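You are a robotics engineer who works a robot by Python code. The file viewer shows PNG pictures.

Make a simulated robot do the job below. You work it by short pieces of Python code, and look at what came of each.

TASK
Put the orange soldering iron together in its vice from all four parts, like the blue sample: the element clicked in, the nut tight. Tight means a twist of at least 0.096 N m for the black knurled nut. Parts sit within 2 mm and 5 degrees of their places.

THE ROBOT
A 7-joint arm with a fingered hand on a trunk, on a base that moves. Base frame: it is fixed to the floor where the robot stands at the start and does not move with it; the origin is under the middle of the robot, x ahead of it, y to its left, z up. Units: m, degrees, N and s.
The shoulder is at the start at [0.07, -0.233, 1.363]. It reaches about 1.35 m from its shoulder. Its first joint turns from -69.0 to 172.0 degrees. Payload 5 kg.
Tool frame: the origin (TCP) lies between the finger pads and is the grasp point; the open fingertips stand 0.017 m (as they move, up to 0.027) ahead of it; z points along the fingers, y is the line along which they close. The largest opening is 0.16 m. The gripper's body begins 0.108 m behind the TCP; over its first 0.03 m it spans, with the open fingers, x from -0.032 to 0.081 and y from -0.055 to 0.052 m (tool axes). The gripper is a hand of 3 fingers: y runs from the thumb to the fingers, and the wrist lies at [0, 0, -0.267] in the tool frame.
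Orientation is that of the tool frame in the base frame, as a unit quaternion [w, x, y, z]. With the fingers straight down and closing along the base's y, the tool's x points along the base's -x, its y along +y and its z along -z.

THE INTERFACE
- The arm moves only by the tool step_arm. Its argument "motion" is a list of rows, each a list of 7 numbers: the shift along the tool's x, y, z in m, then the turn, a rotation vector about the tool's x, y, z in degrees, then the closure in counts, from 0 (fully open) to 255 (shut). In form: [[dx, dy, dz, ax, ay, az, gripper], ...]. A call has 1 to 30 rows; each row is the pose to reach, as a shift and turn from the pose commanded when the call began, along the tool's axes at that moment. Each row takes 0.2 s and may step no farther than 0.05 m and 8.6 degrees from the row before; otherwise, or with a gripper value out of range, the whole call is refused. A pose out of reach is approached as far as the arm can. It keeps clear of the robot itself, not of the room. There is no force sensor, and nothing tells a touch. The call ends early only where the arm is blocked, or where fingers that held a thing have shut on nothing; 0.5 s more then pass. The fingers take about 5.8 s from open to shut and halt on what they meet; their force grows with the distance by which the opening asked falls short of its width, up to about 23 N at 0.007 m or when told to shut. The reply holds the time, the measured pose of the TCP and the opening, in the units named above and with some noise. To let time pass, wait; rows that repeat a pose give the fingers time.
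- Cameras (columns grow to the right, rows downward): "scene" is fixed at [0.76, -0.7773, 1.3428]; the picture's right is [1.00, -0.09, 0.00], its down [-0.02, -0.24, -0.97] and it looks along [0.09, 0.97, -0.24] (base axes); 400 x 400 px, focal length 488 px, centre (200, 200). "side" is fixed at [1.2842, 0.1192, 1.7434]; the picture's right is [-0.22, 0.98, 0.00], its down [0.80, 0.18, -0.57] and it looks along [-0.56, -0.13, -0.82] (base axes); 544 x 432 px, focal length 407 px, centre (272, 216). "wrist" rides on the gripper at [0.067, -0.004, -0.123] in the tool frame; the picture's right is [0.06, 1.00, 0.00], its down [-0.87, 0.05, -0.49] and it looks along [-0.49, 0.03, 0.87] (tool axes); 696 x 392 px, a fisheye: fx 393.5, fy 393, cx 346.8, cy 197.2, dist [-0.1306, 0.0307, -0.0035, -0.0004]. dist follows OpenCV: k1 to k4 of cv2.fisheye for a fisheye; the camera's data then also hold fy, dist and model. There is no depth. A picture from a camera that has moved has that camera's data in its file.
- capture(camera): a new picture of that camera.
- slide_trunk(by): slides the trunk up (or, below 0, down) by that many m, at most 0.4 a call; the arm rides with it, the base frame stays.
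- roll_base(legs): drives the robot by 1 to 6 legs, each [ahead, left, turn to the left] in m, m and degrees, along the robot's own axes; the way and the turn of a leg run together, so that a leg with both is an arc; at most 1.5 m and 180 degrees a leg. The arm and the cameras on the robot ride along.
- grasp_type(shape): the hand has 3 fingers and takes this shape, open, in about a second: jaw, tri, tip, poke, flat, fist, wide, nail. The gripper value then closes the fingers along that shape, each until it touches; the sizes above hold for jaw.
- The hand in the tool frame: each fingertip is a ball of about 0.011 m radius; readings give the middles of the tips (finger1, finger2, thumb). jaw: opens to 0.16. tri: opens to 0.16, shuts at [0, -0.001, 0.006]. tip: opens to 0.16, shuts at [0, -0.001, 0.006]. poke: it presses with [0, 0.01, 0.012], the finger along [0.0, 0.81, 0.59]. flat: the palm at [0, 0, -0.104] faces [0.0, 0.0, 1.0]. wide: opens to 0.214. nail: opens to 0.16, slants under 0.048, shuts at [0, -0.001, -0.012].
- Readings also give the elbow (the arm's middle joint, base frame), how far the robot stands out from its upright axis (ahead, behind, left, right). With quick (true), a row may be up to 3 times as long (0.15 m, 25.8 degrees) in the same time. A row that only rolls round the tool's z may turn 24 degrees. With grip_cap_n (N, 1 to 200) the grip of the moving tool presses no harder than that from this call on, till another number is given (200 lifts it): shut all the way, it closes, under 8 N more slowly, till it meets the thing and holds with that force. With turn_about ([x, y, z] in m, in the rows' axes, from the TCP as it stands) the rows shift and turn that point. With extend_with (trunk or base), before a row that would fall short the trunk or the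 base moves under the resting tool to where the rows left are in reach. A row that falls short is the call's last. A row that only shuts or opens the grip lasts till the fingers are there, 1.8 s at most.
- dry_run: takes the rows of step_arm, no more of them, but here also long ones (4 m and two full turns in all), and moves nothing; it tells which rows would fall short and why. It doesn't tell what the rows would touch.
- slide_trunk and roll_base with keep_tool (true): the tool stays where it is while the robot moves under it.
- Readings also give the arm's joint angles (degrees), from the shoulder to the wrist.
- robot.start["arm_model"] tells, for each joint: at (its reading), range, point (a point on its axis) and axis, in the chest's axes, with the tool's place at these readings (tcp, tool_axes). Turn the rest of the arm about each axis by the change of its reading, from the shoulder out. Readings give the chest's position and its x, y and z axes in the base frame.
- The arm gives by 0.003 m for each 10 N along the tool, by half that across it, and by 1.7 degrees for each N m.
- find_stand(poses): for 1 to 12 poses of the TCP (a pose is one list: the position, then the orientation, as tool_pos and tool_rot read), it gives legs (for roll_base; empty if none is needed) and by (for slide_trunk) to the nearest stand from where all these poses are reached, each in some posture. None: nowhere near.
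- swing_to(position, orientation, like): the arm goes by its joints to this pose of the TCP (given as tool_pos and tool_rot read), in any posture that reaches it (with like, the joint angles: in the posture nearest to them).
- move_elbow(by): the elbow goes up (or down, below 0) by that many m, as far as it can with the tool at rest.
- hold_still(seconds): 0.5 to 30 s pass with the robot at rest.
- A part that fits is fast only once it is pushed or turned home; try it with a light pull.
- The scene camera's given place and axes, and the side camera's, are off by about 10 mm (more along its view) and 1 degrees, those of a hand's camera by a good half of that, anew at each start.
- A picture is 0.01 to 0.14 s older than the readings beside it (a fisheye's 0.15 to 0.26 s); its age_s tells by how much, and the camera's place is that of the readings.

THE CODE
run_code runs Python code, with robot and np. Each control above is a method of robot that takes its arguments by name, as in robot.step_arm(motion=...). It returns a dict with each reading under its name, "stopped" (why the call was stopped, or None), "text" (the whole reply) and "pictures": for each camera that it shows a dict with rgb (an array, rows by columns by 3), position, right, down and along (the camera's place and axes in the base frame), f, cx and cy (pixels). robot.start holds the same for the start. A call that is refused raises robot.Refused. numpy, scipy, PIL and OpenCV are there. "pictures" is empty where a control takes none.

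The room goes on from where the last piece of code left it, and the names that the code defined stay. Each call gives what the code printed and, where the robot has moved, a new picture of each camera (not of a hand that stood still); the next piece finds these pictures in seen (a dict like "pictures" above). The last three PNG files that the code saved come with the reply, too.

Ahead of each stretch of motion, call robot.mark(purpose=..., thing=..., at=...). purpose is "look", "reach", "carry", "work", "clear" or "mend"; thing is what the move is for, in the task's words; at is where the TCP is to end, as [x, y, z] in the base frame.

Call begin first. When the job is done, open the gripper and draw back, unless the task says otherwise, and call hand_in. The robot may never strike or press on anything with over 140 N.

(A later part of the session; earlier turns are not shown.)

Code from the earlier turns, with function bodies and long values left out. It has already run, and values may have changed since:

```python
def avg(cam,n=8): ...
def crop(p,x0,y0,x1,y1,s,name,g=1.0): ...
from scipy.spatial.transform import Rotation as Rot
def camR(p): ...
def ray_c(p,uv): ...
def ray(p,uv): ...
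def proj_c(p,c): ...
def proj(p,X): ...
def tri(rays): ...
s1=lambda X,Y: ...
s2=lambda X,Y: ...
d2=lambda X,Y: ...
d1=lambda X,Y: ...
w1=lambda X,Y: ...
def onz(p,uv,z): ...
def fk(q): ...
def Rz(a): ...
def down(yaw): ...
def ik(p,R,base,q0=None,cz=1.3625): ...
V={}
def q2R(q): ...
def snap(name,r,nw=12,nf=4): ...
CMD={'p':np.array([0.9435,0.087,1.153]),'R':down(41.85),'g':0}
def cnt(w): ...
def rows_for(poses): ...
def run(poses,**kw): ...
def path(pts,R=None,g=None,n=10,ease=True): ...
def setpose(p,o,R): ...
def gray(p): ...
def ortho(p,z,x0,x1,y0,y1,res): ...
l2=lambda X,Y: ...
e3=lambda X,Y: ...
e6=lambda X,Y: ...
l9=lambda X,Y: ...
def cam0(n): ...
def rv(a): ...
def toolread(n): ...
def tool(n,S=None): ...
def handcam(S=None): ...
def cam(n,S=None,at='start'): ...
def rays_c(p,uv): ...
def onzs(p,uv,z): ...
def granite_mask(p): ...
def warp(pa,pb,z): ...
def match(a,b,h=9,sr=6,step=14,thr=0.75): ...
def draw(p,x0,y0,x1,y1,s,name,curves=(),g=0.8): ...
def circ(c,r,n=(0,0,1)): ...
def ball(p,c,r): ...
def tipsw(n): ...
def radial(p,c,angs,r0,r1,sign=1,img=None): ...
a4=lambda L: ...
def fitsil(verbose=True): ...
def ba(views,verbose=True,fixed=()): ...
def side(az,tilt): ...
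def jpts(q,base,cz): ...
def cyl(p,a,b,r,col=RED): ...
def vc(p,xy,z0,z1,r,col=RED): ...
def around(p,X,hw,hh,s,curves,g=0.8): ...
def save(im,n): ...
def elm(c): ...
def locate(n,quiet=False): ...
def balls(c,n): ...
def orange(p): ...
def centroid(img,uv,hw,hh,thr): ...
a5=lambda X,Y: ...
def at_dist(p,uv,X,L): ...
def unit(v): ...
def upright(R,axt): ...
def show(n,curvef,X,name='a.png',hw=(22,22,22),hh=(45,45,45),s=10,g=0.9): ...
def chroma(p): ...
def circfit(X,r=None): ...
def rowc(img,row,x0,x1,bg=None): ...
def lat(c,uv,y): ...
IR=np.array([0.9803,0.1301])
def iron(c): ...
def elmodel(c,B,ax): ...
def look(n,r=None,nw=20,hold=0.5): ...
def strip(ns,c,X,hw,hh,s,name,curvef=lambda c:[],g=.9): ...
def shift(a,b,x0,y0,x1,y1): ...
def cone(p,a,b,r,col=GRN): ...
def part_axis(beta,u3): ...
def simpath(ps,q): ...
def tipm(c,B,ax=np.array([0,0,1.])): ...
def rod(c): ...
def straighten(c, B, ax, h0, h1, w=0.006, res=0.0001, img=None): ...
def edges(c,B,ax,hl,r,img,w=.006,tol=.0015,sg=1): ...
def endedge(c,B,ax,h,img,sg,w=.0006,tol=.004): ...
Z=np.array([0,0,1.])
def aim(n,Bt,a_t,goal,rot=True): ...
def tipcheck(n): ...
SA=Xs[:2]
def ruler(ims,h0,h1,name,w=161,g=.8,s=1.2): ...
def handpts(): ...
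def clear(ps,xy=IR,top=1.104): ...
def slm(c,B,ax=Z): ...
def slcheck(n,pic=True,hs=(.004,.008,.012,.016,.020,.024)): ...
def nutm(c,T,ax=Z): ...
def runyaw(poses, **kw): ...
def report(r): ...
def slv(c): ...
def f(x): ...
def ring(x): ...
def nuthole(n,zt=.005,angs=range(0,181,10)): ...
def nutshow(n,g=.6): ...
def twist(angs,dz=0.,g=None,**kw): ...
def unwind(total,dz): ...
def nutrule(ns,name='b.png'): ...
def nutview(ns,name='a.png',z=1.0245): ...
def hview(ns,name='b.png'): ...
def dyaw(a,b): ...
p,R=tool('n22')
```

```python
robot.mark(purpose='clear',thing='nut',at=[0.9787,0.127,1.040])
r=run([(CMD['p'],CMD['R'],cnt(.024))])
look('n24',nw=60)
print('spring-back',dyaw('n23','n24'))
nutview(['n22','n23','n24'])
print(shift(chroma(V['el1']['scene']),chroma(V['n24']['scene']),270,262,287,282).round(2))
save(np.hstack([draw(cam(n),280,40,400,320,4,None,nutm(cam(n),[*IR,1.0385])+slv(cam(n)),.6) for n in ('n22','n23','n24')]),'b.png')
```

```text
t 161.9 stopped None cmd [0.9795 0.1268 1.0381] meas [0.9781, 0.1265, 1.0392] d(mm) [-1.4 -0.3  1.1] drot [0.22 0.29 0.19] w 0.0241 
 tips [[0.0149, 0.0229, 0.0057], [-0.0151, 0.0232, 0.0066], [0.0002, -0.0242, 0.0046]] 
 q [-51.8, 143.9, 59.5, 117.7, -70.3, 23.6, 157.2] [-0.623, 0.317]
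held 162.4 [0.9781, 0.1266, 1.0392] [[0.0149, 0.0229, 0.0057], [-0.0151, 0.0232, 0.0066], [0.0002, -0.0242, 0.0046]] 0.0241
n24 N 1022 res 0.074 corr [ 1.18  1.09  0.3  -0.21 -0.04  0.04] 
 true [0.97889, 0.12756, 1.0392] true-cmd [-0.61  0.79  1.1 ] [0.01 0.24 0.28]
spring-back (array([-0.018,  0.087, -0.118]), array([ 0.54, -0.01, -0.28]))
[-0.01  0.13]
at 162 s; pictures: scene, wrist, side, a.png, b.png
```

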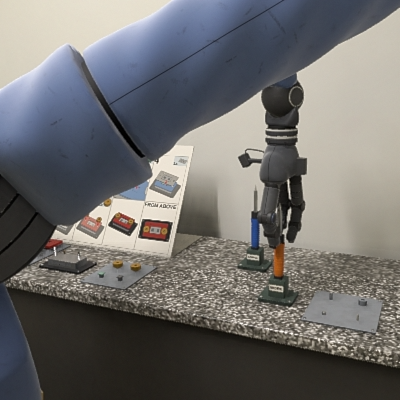

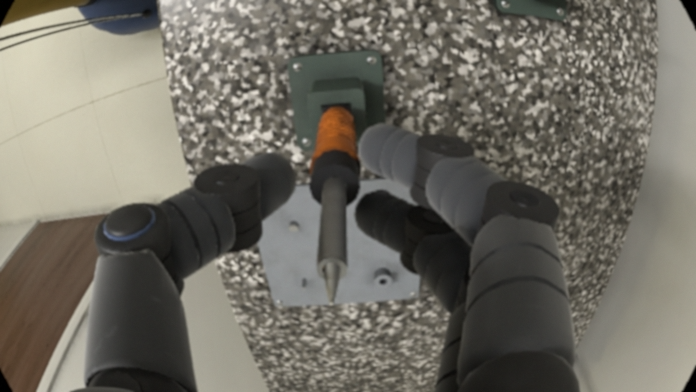

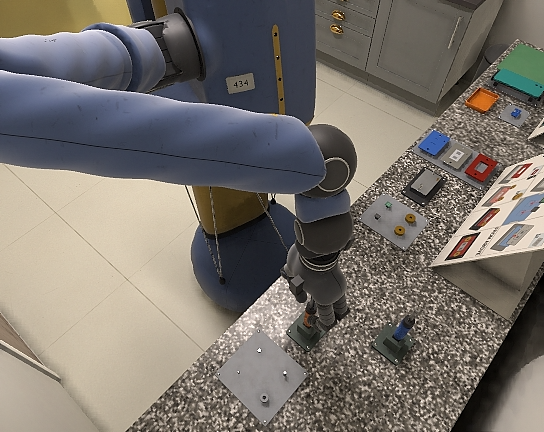

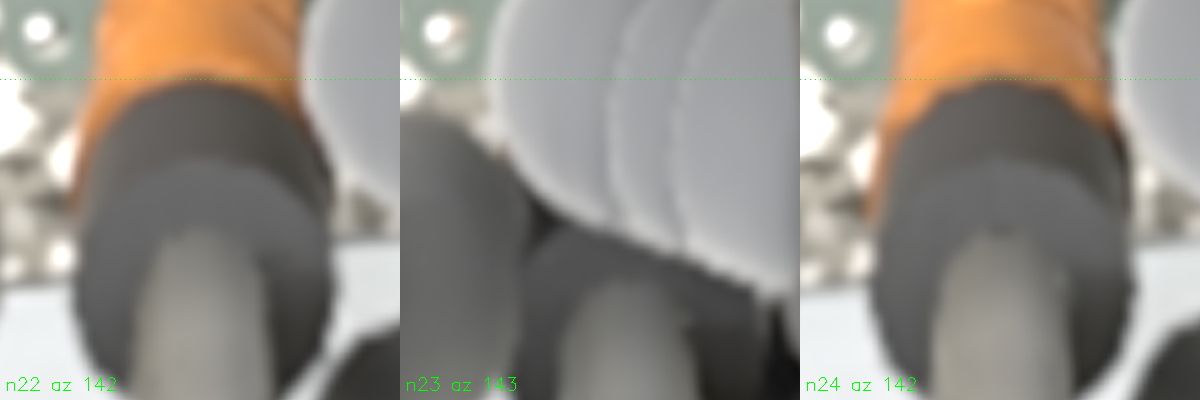

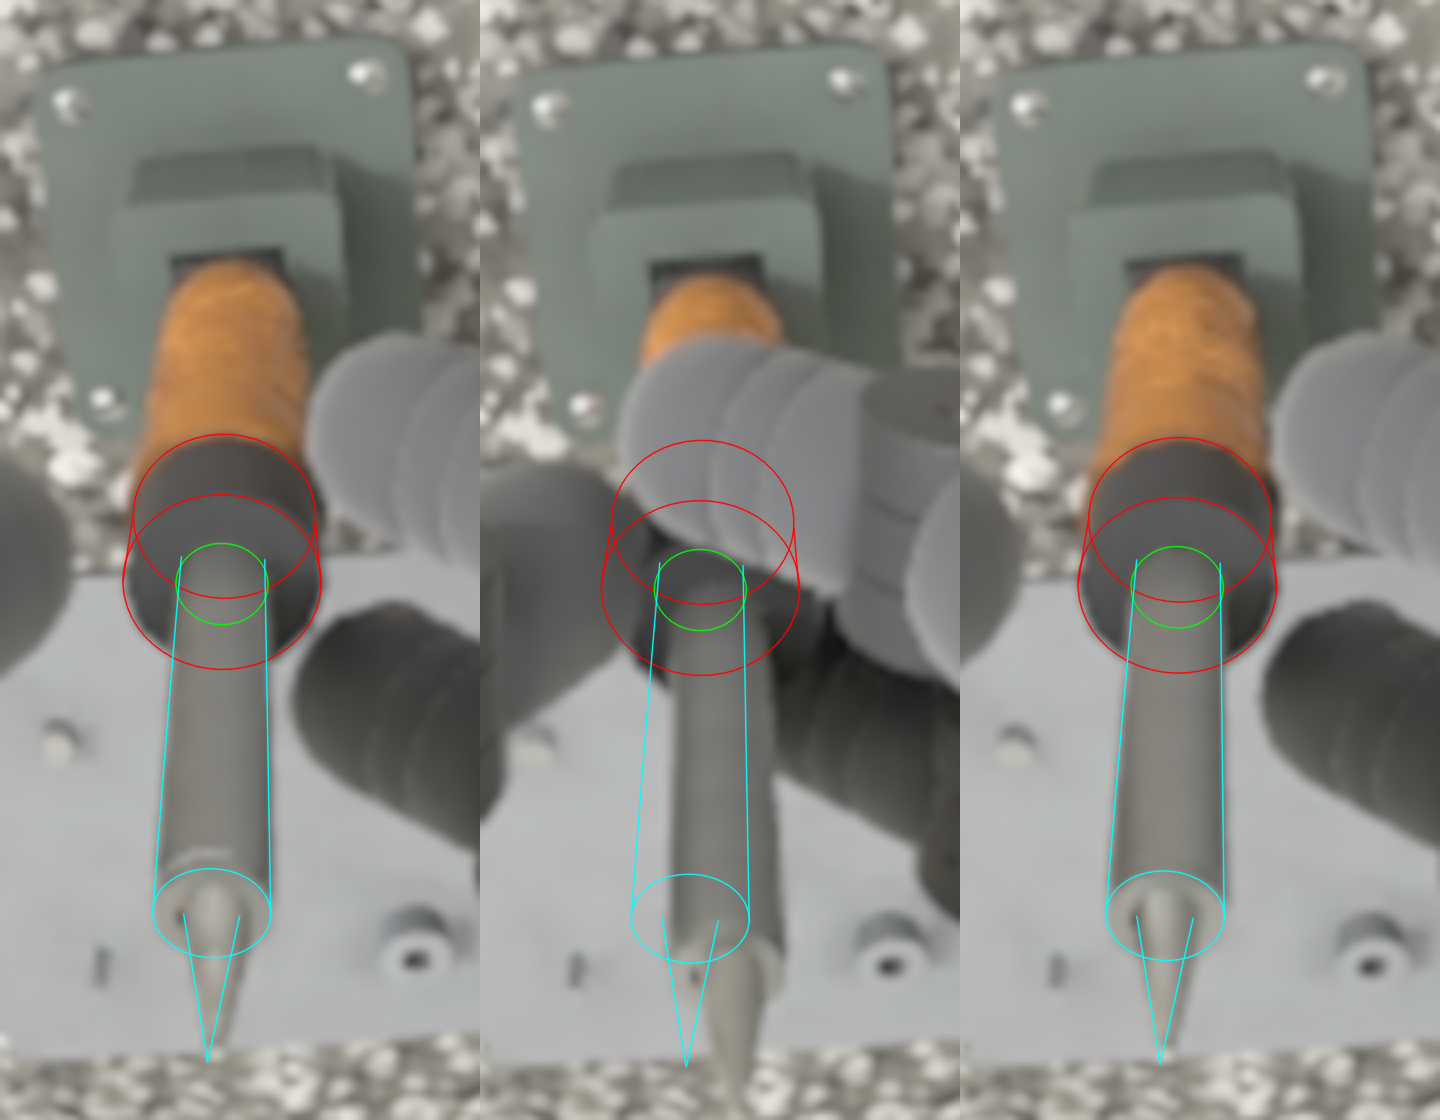

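```python
robot.mark(purpose='work',thing='nut',at=[0.9787,0.127,1.040])
AB=np.array([0.0003,0.0042,0.0])
r=twist(-np.cumsum([10,16,10.]),0.)
r=run([(CMD['p'],CMD['R'],255)],grip_cap_n=30)
look('n25',nw=30)
r=twist(np.cumsum([3,5,6,6,6,5,3,1.5,.5]),0.)
look('n26',r,nw=30,hold=0)
look('n27',nw=30)
hview(['n24','n25','n27'])
print(dyaw('n26','n27'),shift(chroma(V['el1']['scene']),chroma(V['n27']['scene']),270,262,287,282).round(2))
```

```text
t 163.3 stopped None cmd [0.982  0.1261 1.0381] d(mm) [-1.   0.6  1.1] drot [0.12 0.11 0.4 ] w 0.0241 
 tips [[0.0149, 0.0229, 0.0057], [-0.0151, 0.0232, 0.0066], [0.0002, -0.0242, 0.0046]] 
 q [-49.8, 144.6, 56.6, 117.6, -68.0, 24.4, 121.2] [50.0, -290.0]
t 164.6 stopped None cmd [0.982  0.1261 1.0381] meas [0.981, 0.1268, 1.0389] d(mm) [-1.   0.7  0.8] drot [ 0.23  0.23 -0.06] w 0.0084 
 tips [[0.0156, 0.0148, 0.0063], [-0.0154, 0.0106, 0.005], [-0.0004, -0.0139, 0.004]] 
 q [-49.9, 144.6, 56.7, 117.7, -68.0, 24.4, 121.5] [-0.623, 0.317]
held 165.1 [0.981, 0.1268, 1.039] [[0.0156, 0.0148, 0.0063], [-0.0154, 0.0106, 0.005], [-0.0004, -0.0139, 0.004]] 0.0083
n25 N 1116 res 0.041 corr [ 0.45 -0.17  0.27 -0.11  0.    0.07] 
 true [0.98137, 0.12612, 1.04] true-cmd [-0.63  0.06  1.9 ] [ 0.13  0.22 -0.01]
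t 167.2 stopped None cmd [0.9795 0.1268 1.0381] d(mm) [-1.4  0.7  0.7] drot [0.26 0.4  0.19] w 0.0078 
 tips [[0.0151, 0.0112, 0.0044], [-0.0151, 0.014, 0.006], [-0.0004, -0.0139, 0.004]] 
 q [-51.7, 143.8, 59.4, 117.7, -70.0, 23.8, 157.2] [10.0, -330.0]
n26 N 1034 res 0.08 corr [ 0.99  0.77  0.59 -0.22 -0.06  0.44] 
 true [0.9782, 0.12818, 1.03964] true-cmd [-1.3   1.41  1.55] [0.06 0.35 0.69]
held 167.7 [0.9781, 0.1275, 1.0388] [[0.0151, 0.0112, 0.0044], [-0.0151, 0.014, 0.006], [-0.0004, -0.0139, 0.004]] 0.0078
n27 N 1029 res 0.076 corr [ 0.89  0.56  0.57 -0.14  0.05  0.02] 
 true [0.97807, 0.12795, 1.03962] true-cmd [-1.43  1.18  1.52] [0.15 0.45 0.27]
(array([ 0.084,  0.098, -0.416]), array([-0.13, -0.23, -0.02])) [ 0.2  -0.36]
at 168 s; pictures: scene, wrist, side, b.png
```

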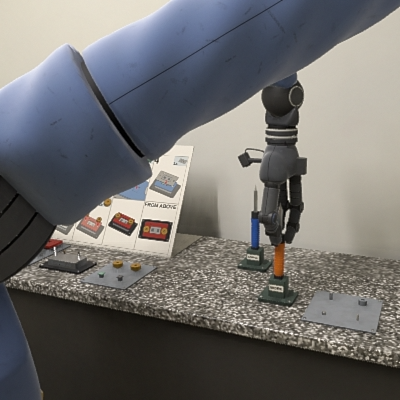

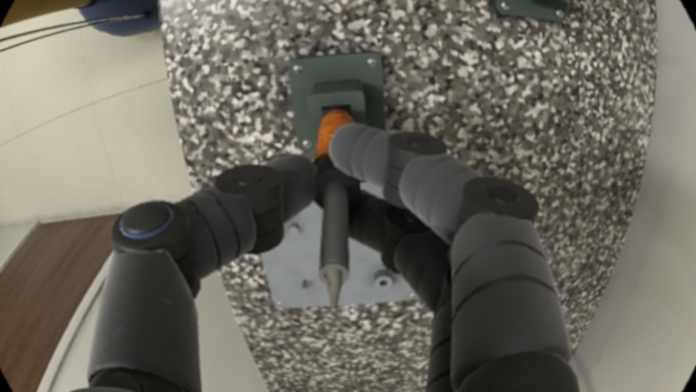

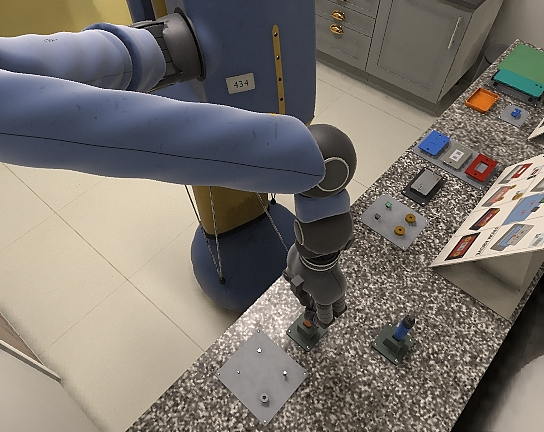

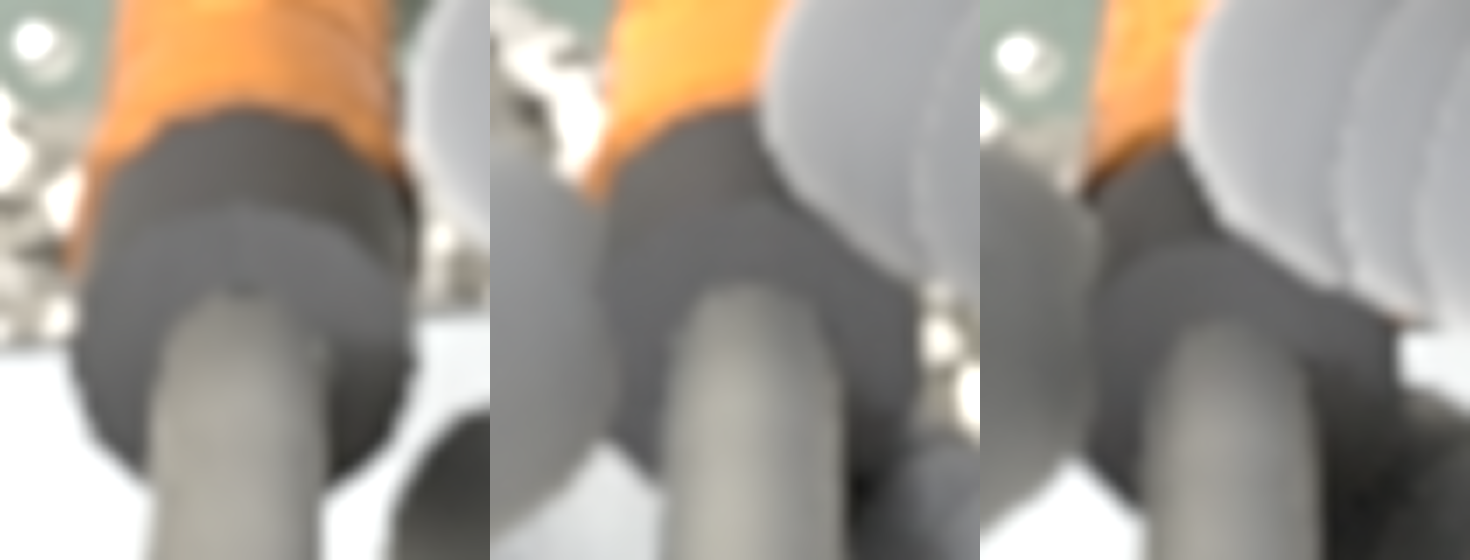

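```python
robot.mark(purpose='clear',thing='nut',at=[0.9787,0.127,1.040])
r=run([(CMD['p'],CMD['R'],cnt(.030))])
look('n28',nw=60)
print('spring-back',dyaw('n27','n28'))
nutview(['n17','n22','n24','n28'])
print(shift(chroma(V['el1']['scene']),chroma(V['n28']['scene']),270,262,287,282).round(2))
# the handle's square foot in the vice, loaded and unloaded
save(np.hstack([around(cam(n),[*IR,.945],26,22,6,[],.5) for n in ('n22','n23','n24','n27','n28')]),'b.png')
```

```text
t 169.0 stopped None cmd [0.9795 0.1268 1.0381] meas [0.9774, 0.1256, 1.0394] d(mm) [-2.1 -1.2  1.3] drot [0.15 0.43 0.08] w 0.0313 
 tips [[0.0152, 0.0266, 0.0062], [-0.0148, 0.0264, 0.0058], [-0.0001, -0.0269, 0.0039]] 
 q [-51.6, 143.9, 59.3, 117.6, -70.2, 23.9, 157.2] [-0.623, 0.317]
held 169.5 [0.9773, 0.1256, 1.0394] [[0.0152, 0.0266, 0.0062], [-0.0148, 0.0264, 0.0058], [-0.0001, -0.0269, 0.0039]] 0.0313
n28 N 1016 res 0.075 corr [ 1.21  1.08  0.91 -0.17  0.01  0.04] 
 true [0.97887, 0.12722, 1.04017] true-cmd [-0.63  0.45  2.07] [-0.04  0.38  0.15]
spring-back (array([-0.191, -0.069, -0.12 ]), array([ 0.81, -0.73,  0.55]))
[-0.02  0.05]
at 170 s; pictures: scene, wrist, side, a.png, b.png
```

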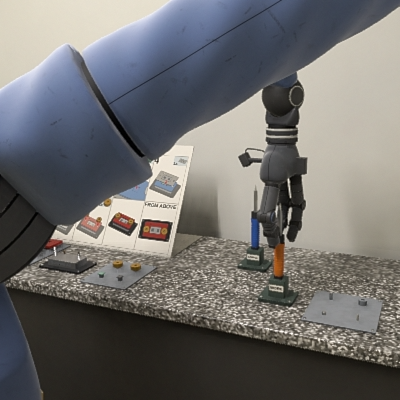

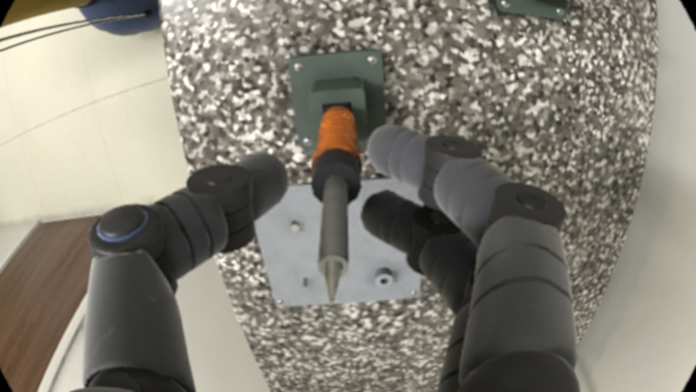

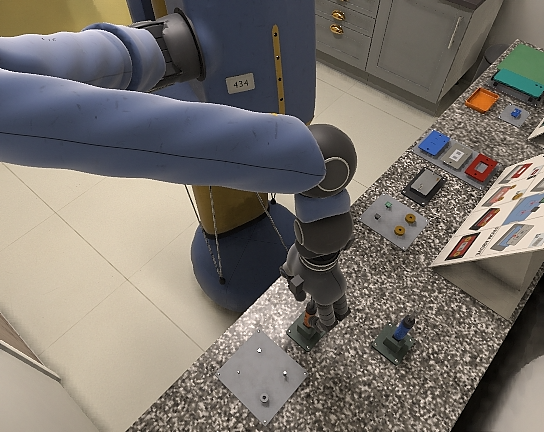

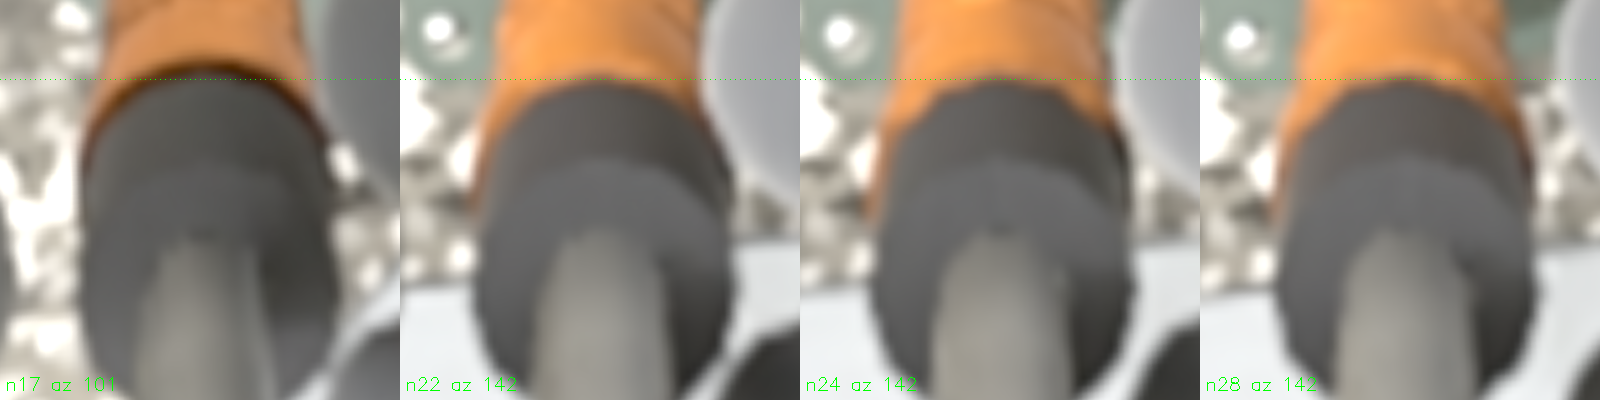

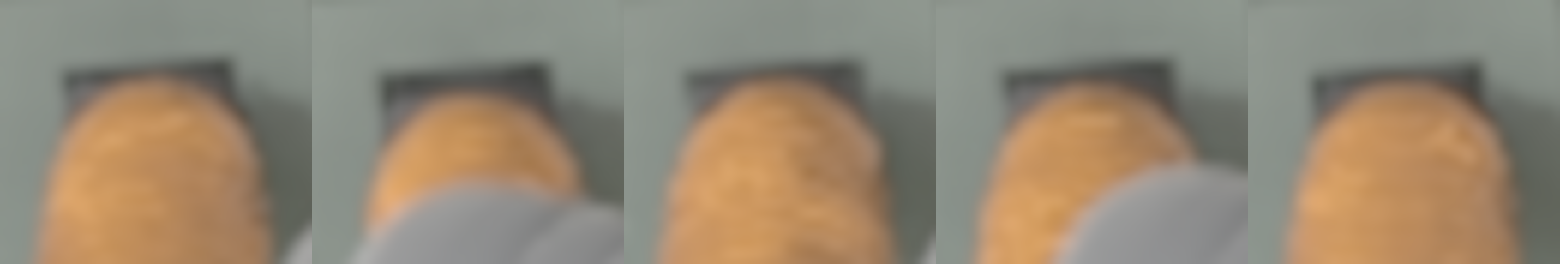

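```python
robot.mark(purpose='work',thing='nut',at=[0.9787,0.127,1.040])
steps=np.array([5,9,10,9,6,3,1.2,.6,.6,.6]); print(steps.sum())
r=twist(-np.cumsum(steps),0.,g=cnt(.022))
look('m1',r,nw=20,hold=0); look('m2',nw=20)
r=run([(CMD['p'],CMD['R'],255)],grip_cap_n=30)
r=twist(np.cumsum(steps),0.0003)
look('m3',r,nw=20,hold=0); look('m4',nw=20)
robot.mark(purpose='clear',thing='nut',at=[0.9787,0.127,1.040])
r=run([(CMD['p'],CMD['R'],cnt(.030))])
look('m5',nw=60)
print('ages',[V[n]['wrist']['age_s'] for n in ('m1','m3','n26')])
print('unloaded lag',dyaw('m1','m2')[0],'loaded lag',dyaw('m3','m5')[0],'rest',dyaw('m4','m5'))
nutview(['n24','n28','m5'])
print(shift(chroma(V['el1']['scene']),chroma(V['m5']['scene']),270,262,287,282).round(2))
```

```text
45.0
t 171.8 stopped None cmd [0.9827 0.1261 1.0381] d(mm) [-1.7 -0.3  1.2] drot [-0.02  0.34 -0.  ] w 0.0218 
 tips [[0.0146, 0.0211, 0.0059], [-0.0155, 0.021, 0.0053], [0.0002, -0.0227, 0.0044]] 
 q [-49.9, 144.8, 56.5, 117.4, -67.9, 24.6, 112.3] [60.0, -280.0]
m1 N 1135 res 0.039 corr [-0.19  1.07  0.58 -0.02 -0.08 -0.33] 
 true [0.9812, 0.12653, 1.0401] true-cmd [-1.46  0.4   2.01] [-0.07  0.25 -0.33]
held 172.3 [0.9809, 0.1257, 1.0393] [[0.0146, 0.0211, 0.0059], [-0.0155, 0.021, 0.0053], [0.0002, -0.0227, 0.0044]] 0.0218
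m2 N 1135 res 0.039 corr [ 0.48  1.11  0.21 -0.01 -0.02 -0.01] 
 true [0.98177, 0.12652, 1.03973] true-cmd [-0.89  0.39  1.64] [-0.06  0.3  -0.02]
t 173.7 stopped None cmd [0.9827 0.1261 1.0381] meas [0.9807, 0.1258, 1.0389] d(mm) [-2.  -0.3  0.8] drot [-0.02  0.34 -0.  ] w 0.0087 
 tips [[0.0156, 0.0129, 0.0048], [-0.0148, 0.0156, 0.0065], [-0.001, -0.0124, 0.0037]] 
 q [-49.9, 144.7, 56.6, 117.5, -67.9, 24.5, 112.4] [-0.623, 0.317]
t 176.0 stopped None cmd [0.9795 0.1268 1.0378] d(mm) [-3.  -0.1  1.2] drot [-0.04 -0.11  0.19] w 0.0069 
 tips [[0.0147, 0.0065, 0.0028], [-0.0153, 0.0163, 0.0079], [0.0006, -0.0112, 0.0031]] 
 q [-51.6, 144.2, 59.3, 117.9, -70.3, 23.5, 157.5] [10.0, -330.0]
m3 N 1079 res 0.076 corr [ 1.91  0.99  0.48 -0.21 -0.    0.57] 
 true [0.97806, 0.12812, 1.039] true-cmd [-1.44  1.35  1.2 ] [-0.2  -0.1   0.75]
held 176.5 [0.9765, 0.1267, 1.039] [[0.0147, 0.0065, 0.0028], [-0.015, 0.0185, 0.0068], [0.0006, -0.0112, 0.0031]] 0.007
m4 N 1078 res 0.08 corr [ 1.68  0.55  0.52 -0.18 -0.03  0.01] 
 true [0.9778, 0.12769, 1.03904] true-cmd [-1.7   0.92  1.25] [-0.17 -0.13  0.19]
t 177.9 stopped None cmd [0.9795 0.1268 1.0378] meas [0.9788, 0.1273, 1.0389] d(mm) [-0.7  0.5  1.1] drot [-0.    0.    0.08] w 0.0305 
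 tips [[0.0148, 0.027, 0.0059], [-0.015, 0.0259, 0.0068], [0.0001, -0.0273, 0.0046]] 
 q [-51.6, 144.1, 59.3, 117.7, -70.3, 23.6, 157.6] [-0.623, 0.317]
held 178.4 [0.9789, 0.1273, 1.0388] [[0.0143, 0.0253, 0.0062], [-0.015, 0.0259, 0.0068], [0.0001, -0.0273, 0.0046]] 0.0303
m5 N 1022 res 0.075 corr [ 0.22  0.16  0.18 -0.15 -0.   -0.09] 
 true [0.97897, 0.12711, 1.0393] true-cmd [-0.53  0.34  1.5 ] [-0.18 -0.   -0.06]
ages [0.198, 0.18, 0.183]
unloaded lag [0.012 0.054 0.31 ] loaded lag [ 0.016  0.095 -0.808] rest (array([-0.014,  0.124, -0.251]), array([ 1.17, -0.58,  0.26]))
[-0.05  0.2 ]
at 178 s; pictures: scene, wrist, side, a.png
```

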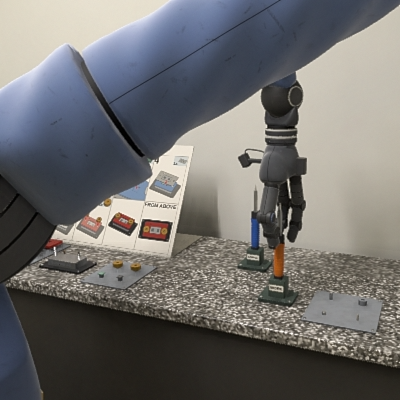

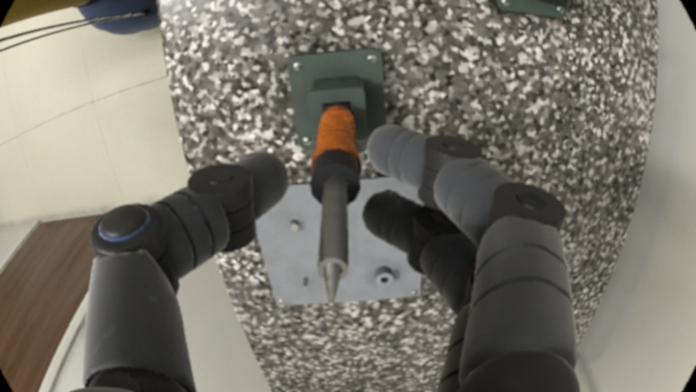

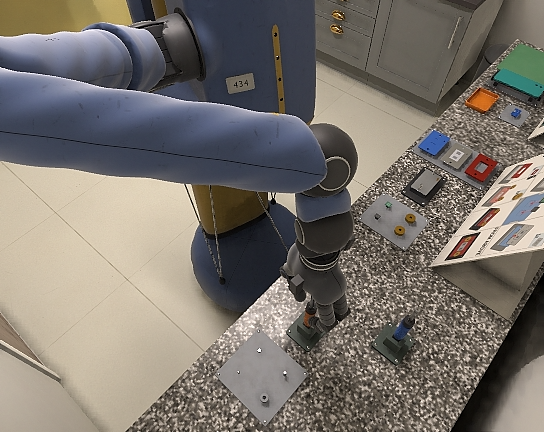

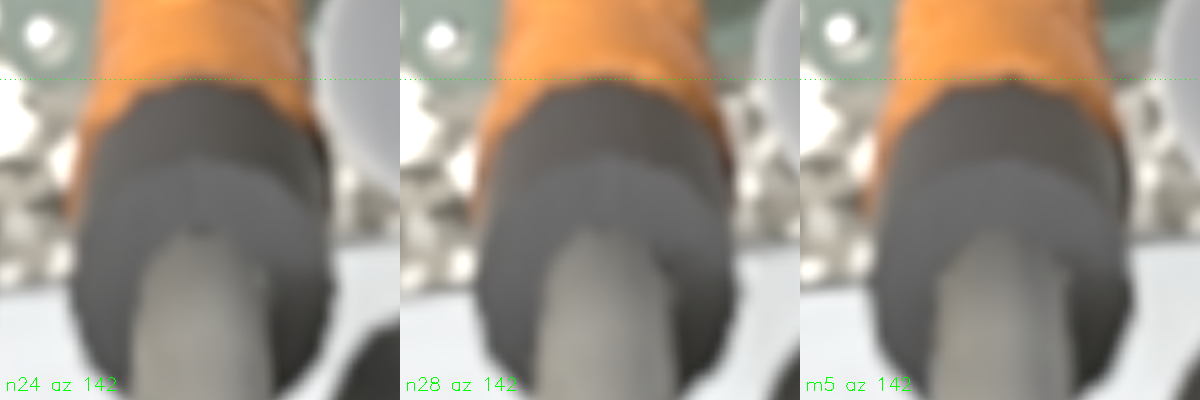

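```python
p0=CMD['p'].copy(); pe=p0+[-.03,-.05,.16]
robot.mark(purpose='clear',thing='soldering iron',at=pe.tolist())
ps=[(p0+[0,0,z/1000],CMD['R'],CMD['g']) for z in (4,14,30,50,72,92)]+[(p0+np.array(d)/1000,CMD['R'],cnt(.05)) for d in ((-3,-5,112),(-10,-16,131),(-19,-31,146),(-27,-44,156),(-30,-50,160))]
r=run(ps)
look('end',nw=30)
print(shift(chroma(V['el1']['scene']),chroma(V['end']['scene']),270,262,287,282).round(2))
ruler([straighten(c,[*xy,1.06],Z,-.05,.06,.014)[0] for c,xy in ((cam('scene',at='end'),IR),(cam('scene',at='end'),SA),(cam('end'),IR))],1.015,1.12,'b.png',281,s=1)
save(np.hstack([draw(cam('scene',at=n),225,175,395,340,4,None,[],1.) for n in ('start','end')]),'a.png')
```

```text
t 181.0 stopped None cmd [0.9495 0.0768 1.1978] meas [0.9498, 0.0788, 1.1991] d(mm) [0.3 2.  1.3] drot [ 0.11 -0.04  0.08] w 0.0496 
 tips [[0.0146, 0.0361, 0.0058], [-0.0154, 0.0354, 0.0071], [-0.0002, -0.037, 0.0042]] 
 q [-34.7, 143.1, 58.6, 118.9, -74.5, 39.1, 155.2] [-0.623, 0.317]
held 181.5 [0.95, 0.0786, 1.1989] [[0.0146, 0.0361, 0.0058], [-0.0154, 0.0354, 0.0071], [-0.0002, -0.037, 0.0042]] 0.0496
end N 1183 res 0.083 corr [ 1.2   1.29  0.26 -0.13  0.01 -0.1 ] 
 true [0.95096, 0.0789, 1.19975] true-cmd [1.46 2.13 1.95] [-0.15  0.03 -0.06]
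[-0.02  0.08]
at 182 s; pictures: scene, wrist, side, b.png, a.png
```

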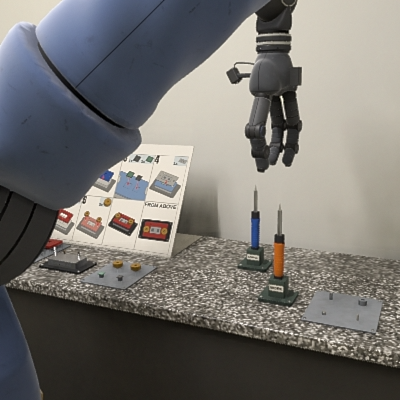

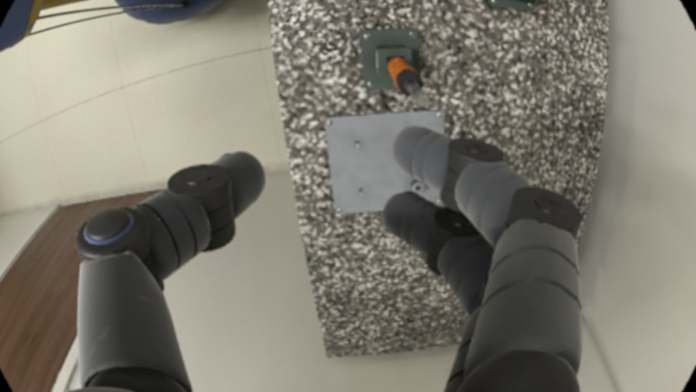

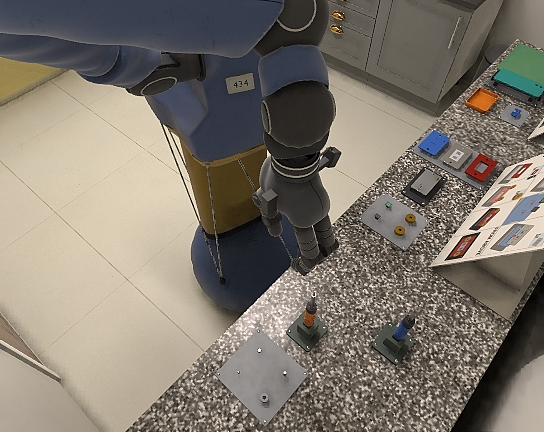

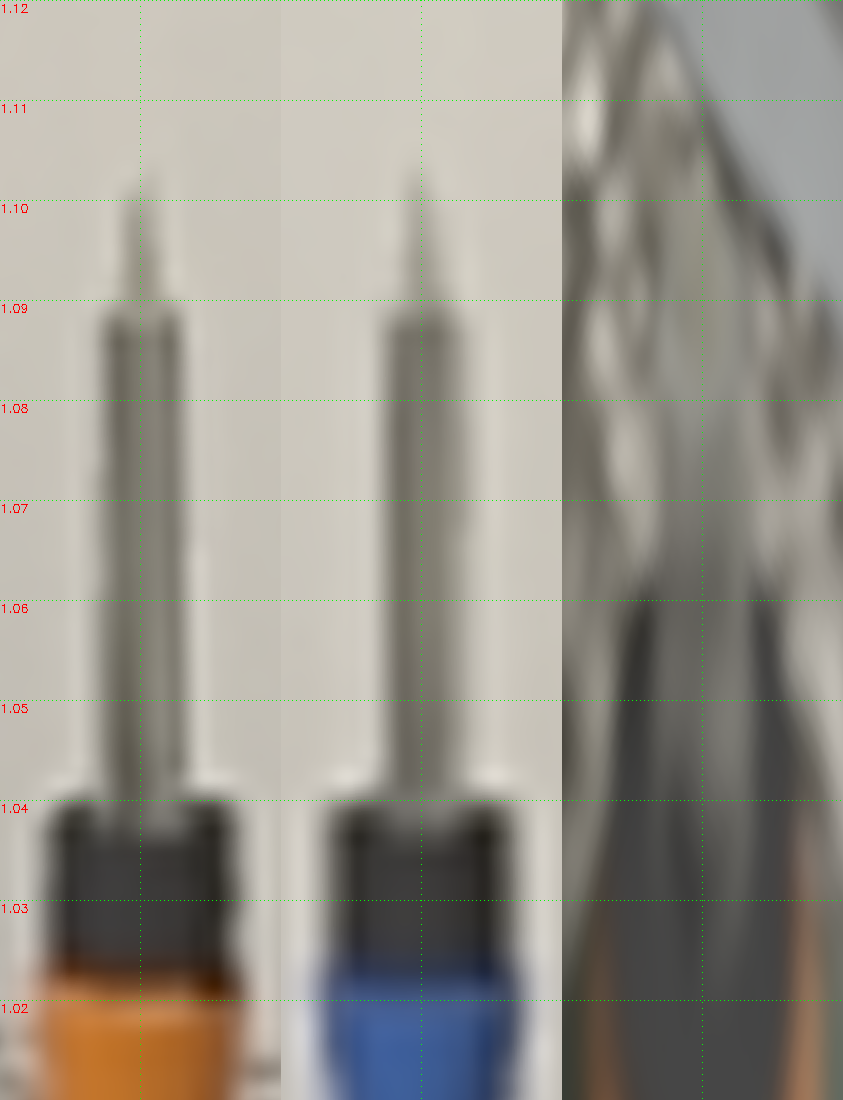

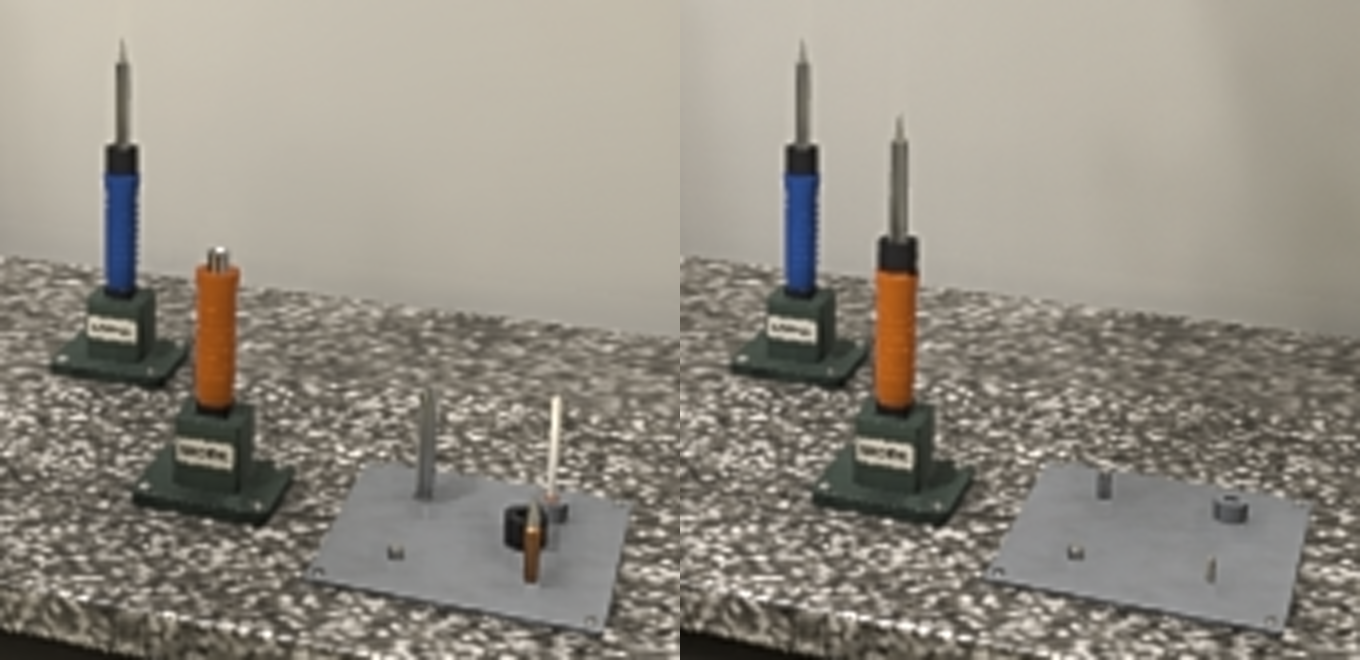

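Request:
hand_in()

```text
Handed in.
```

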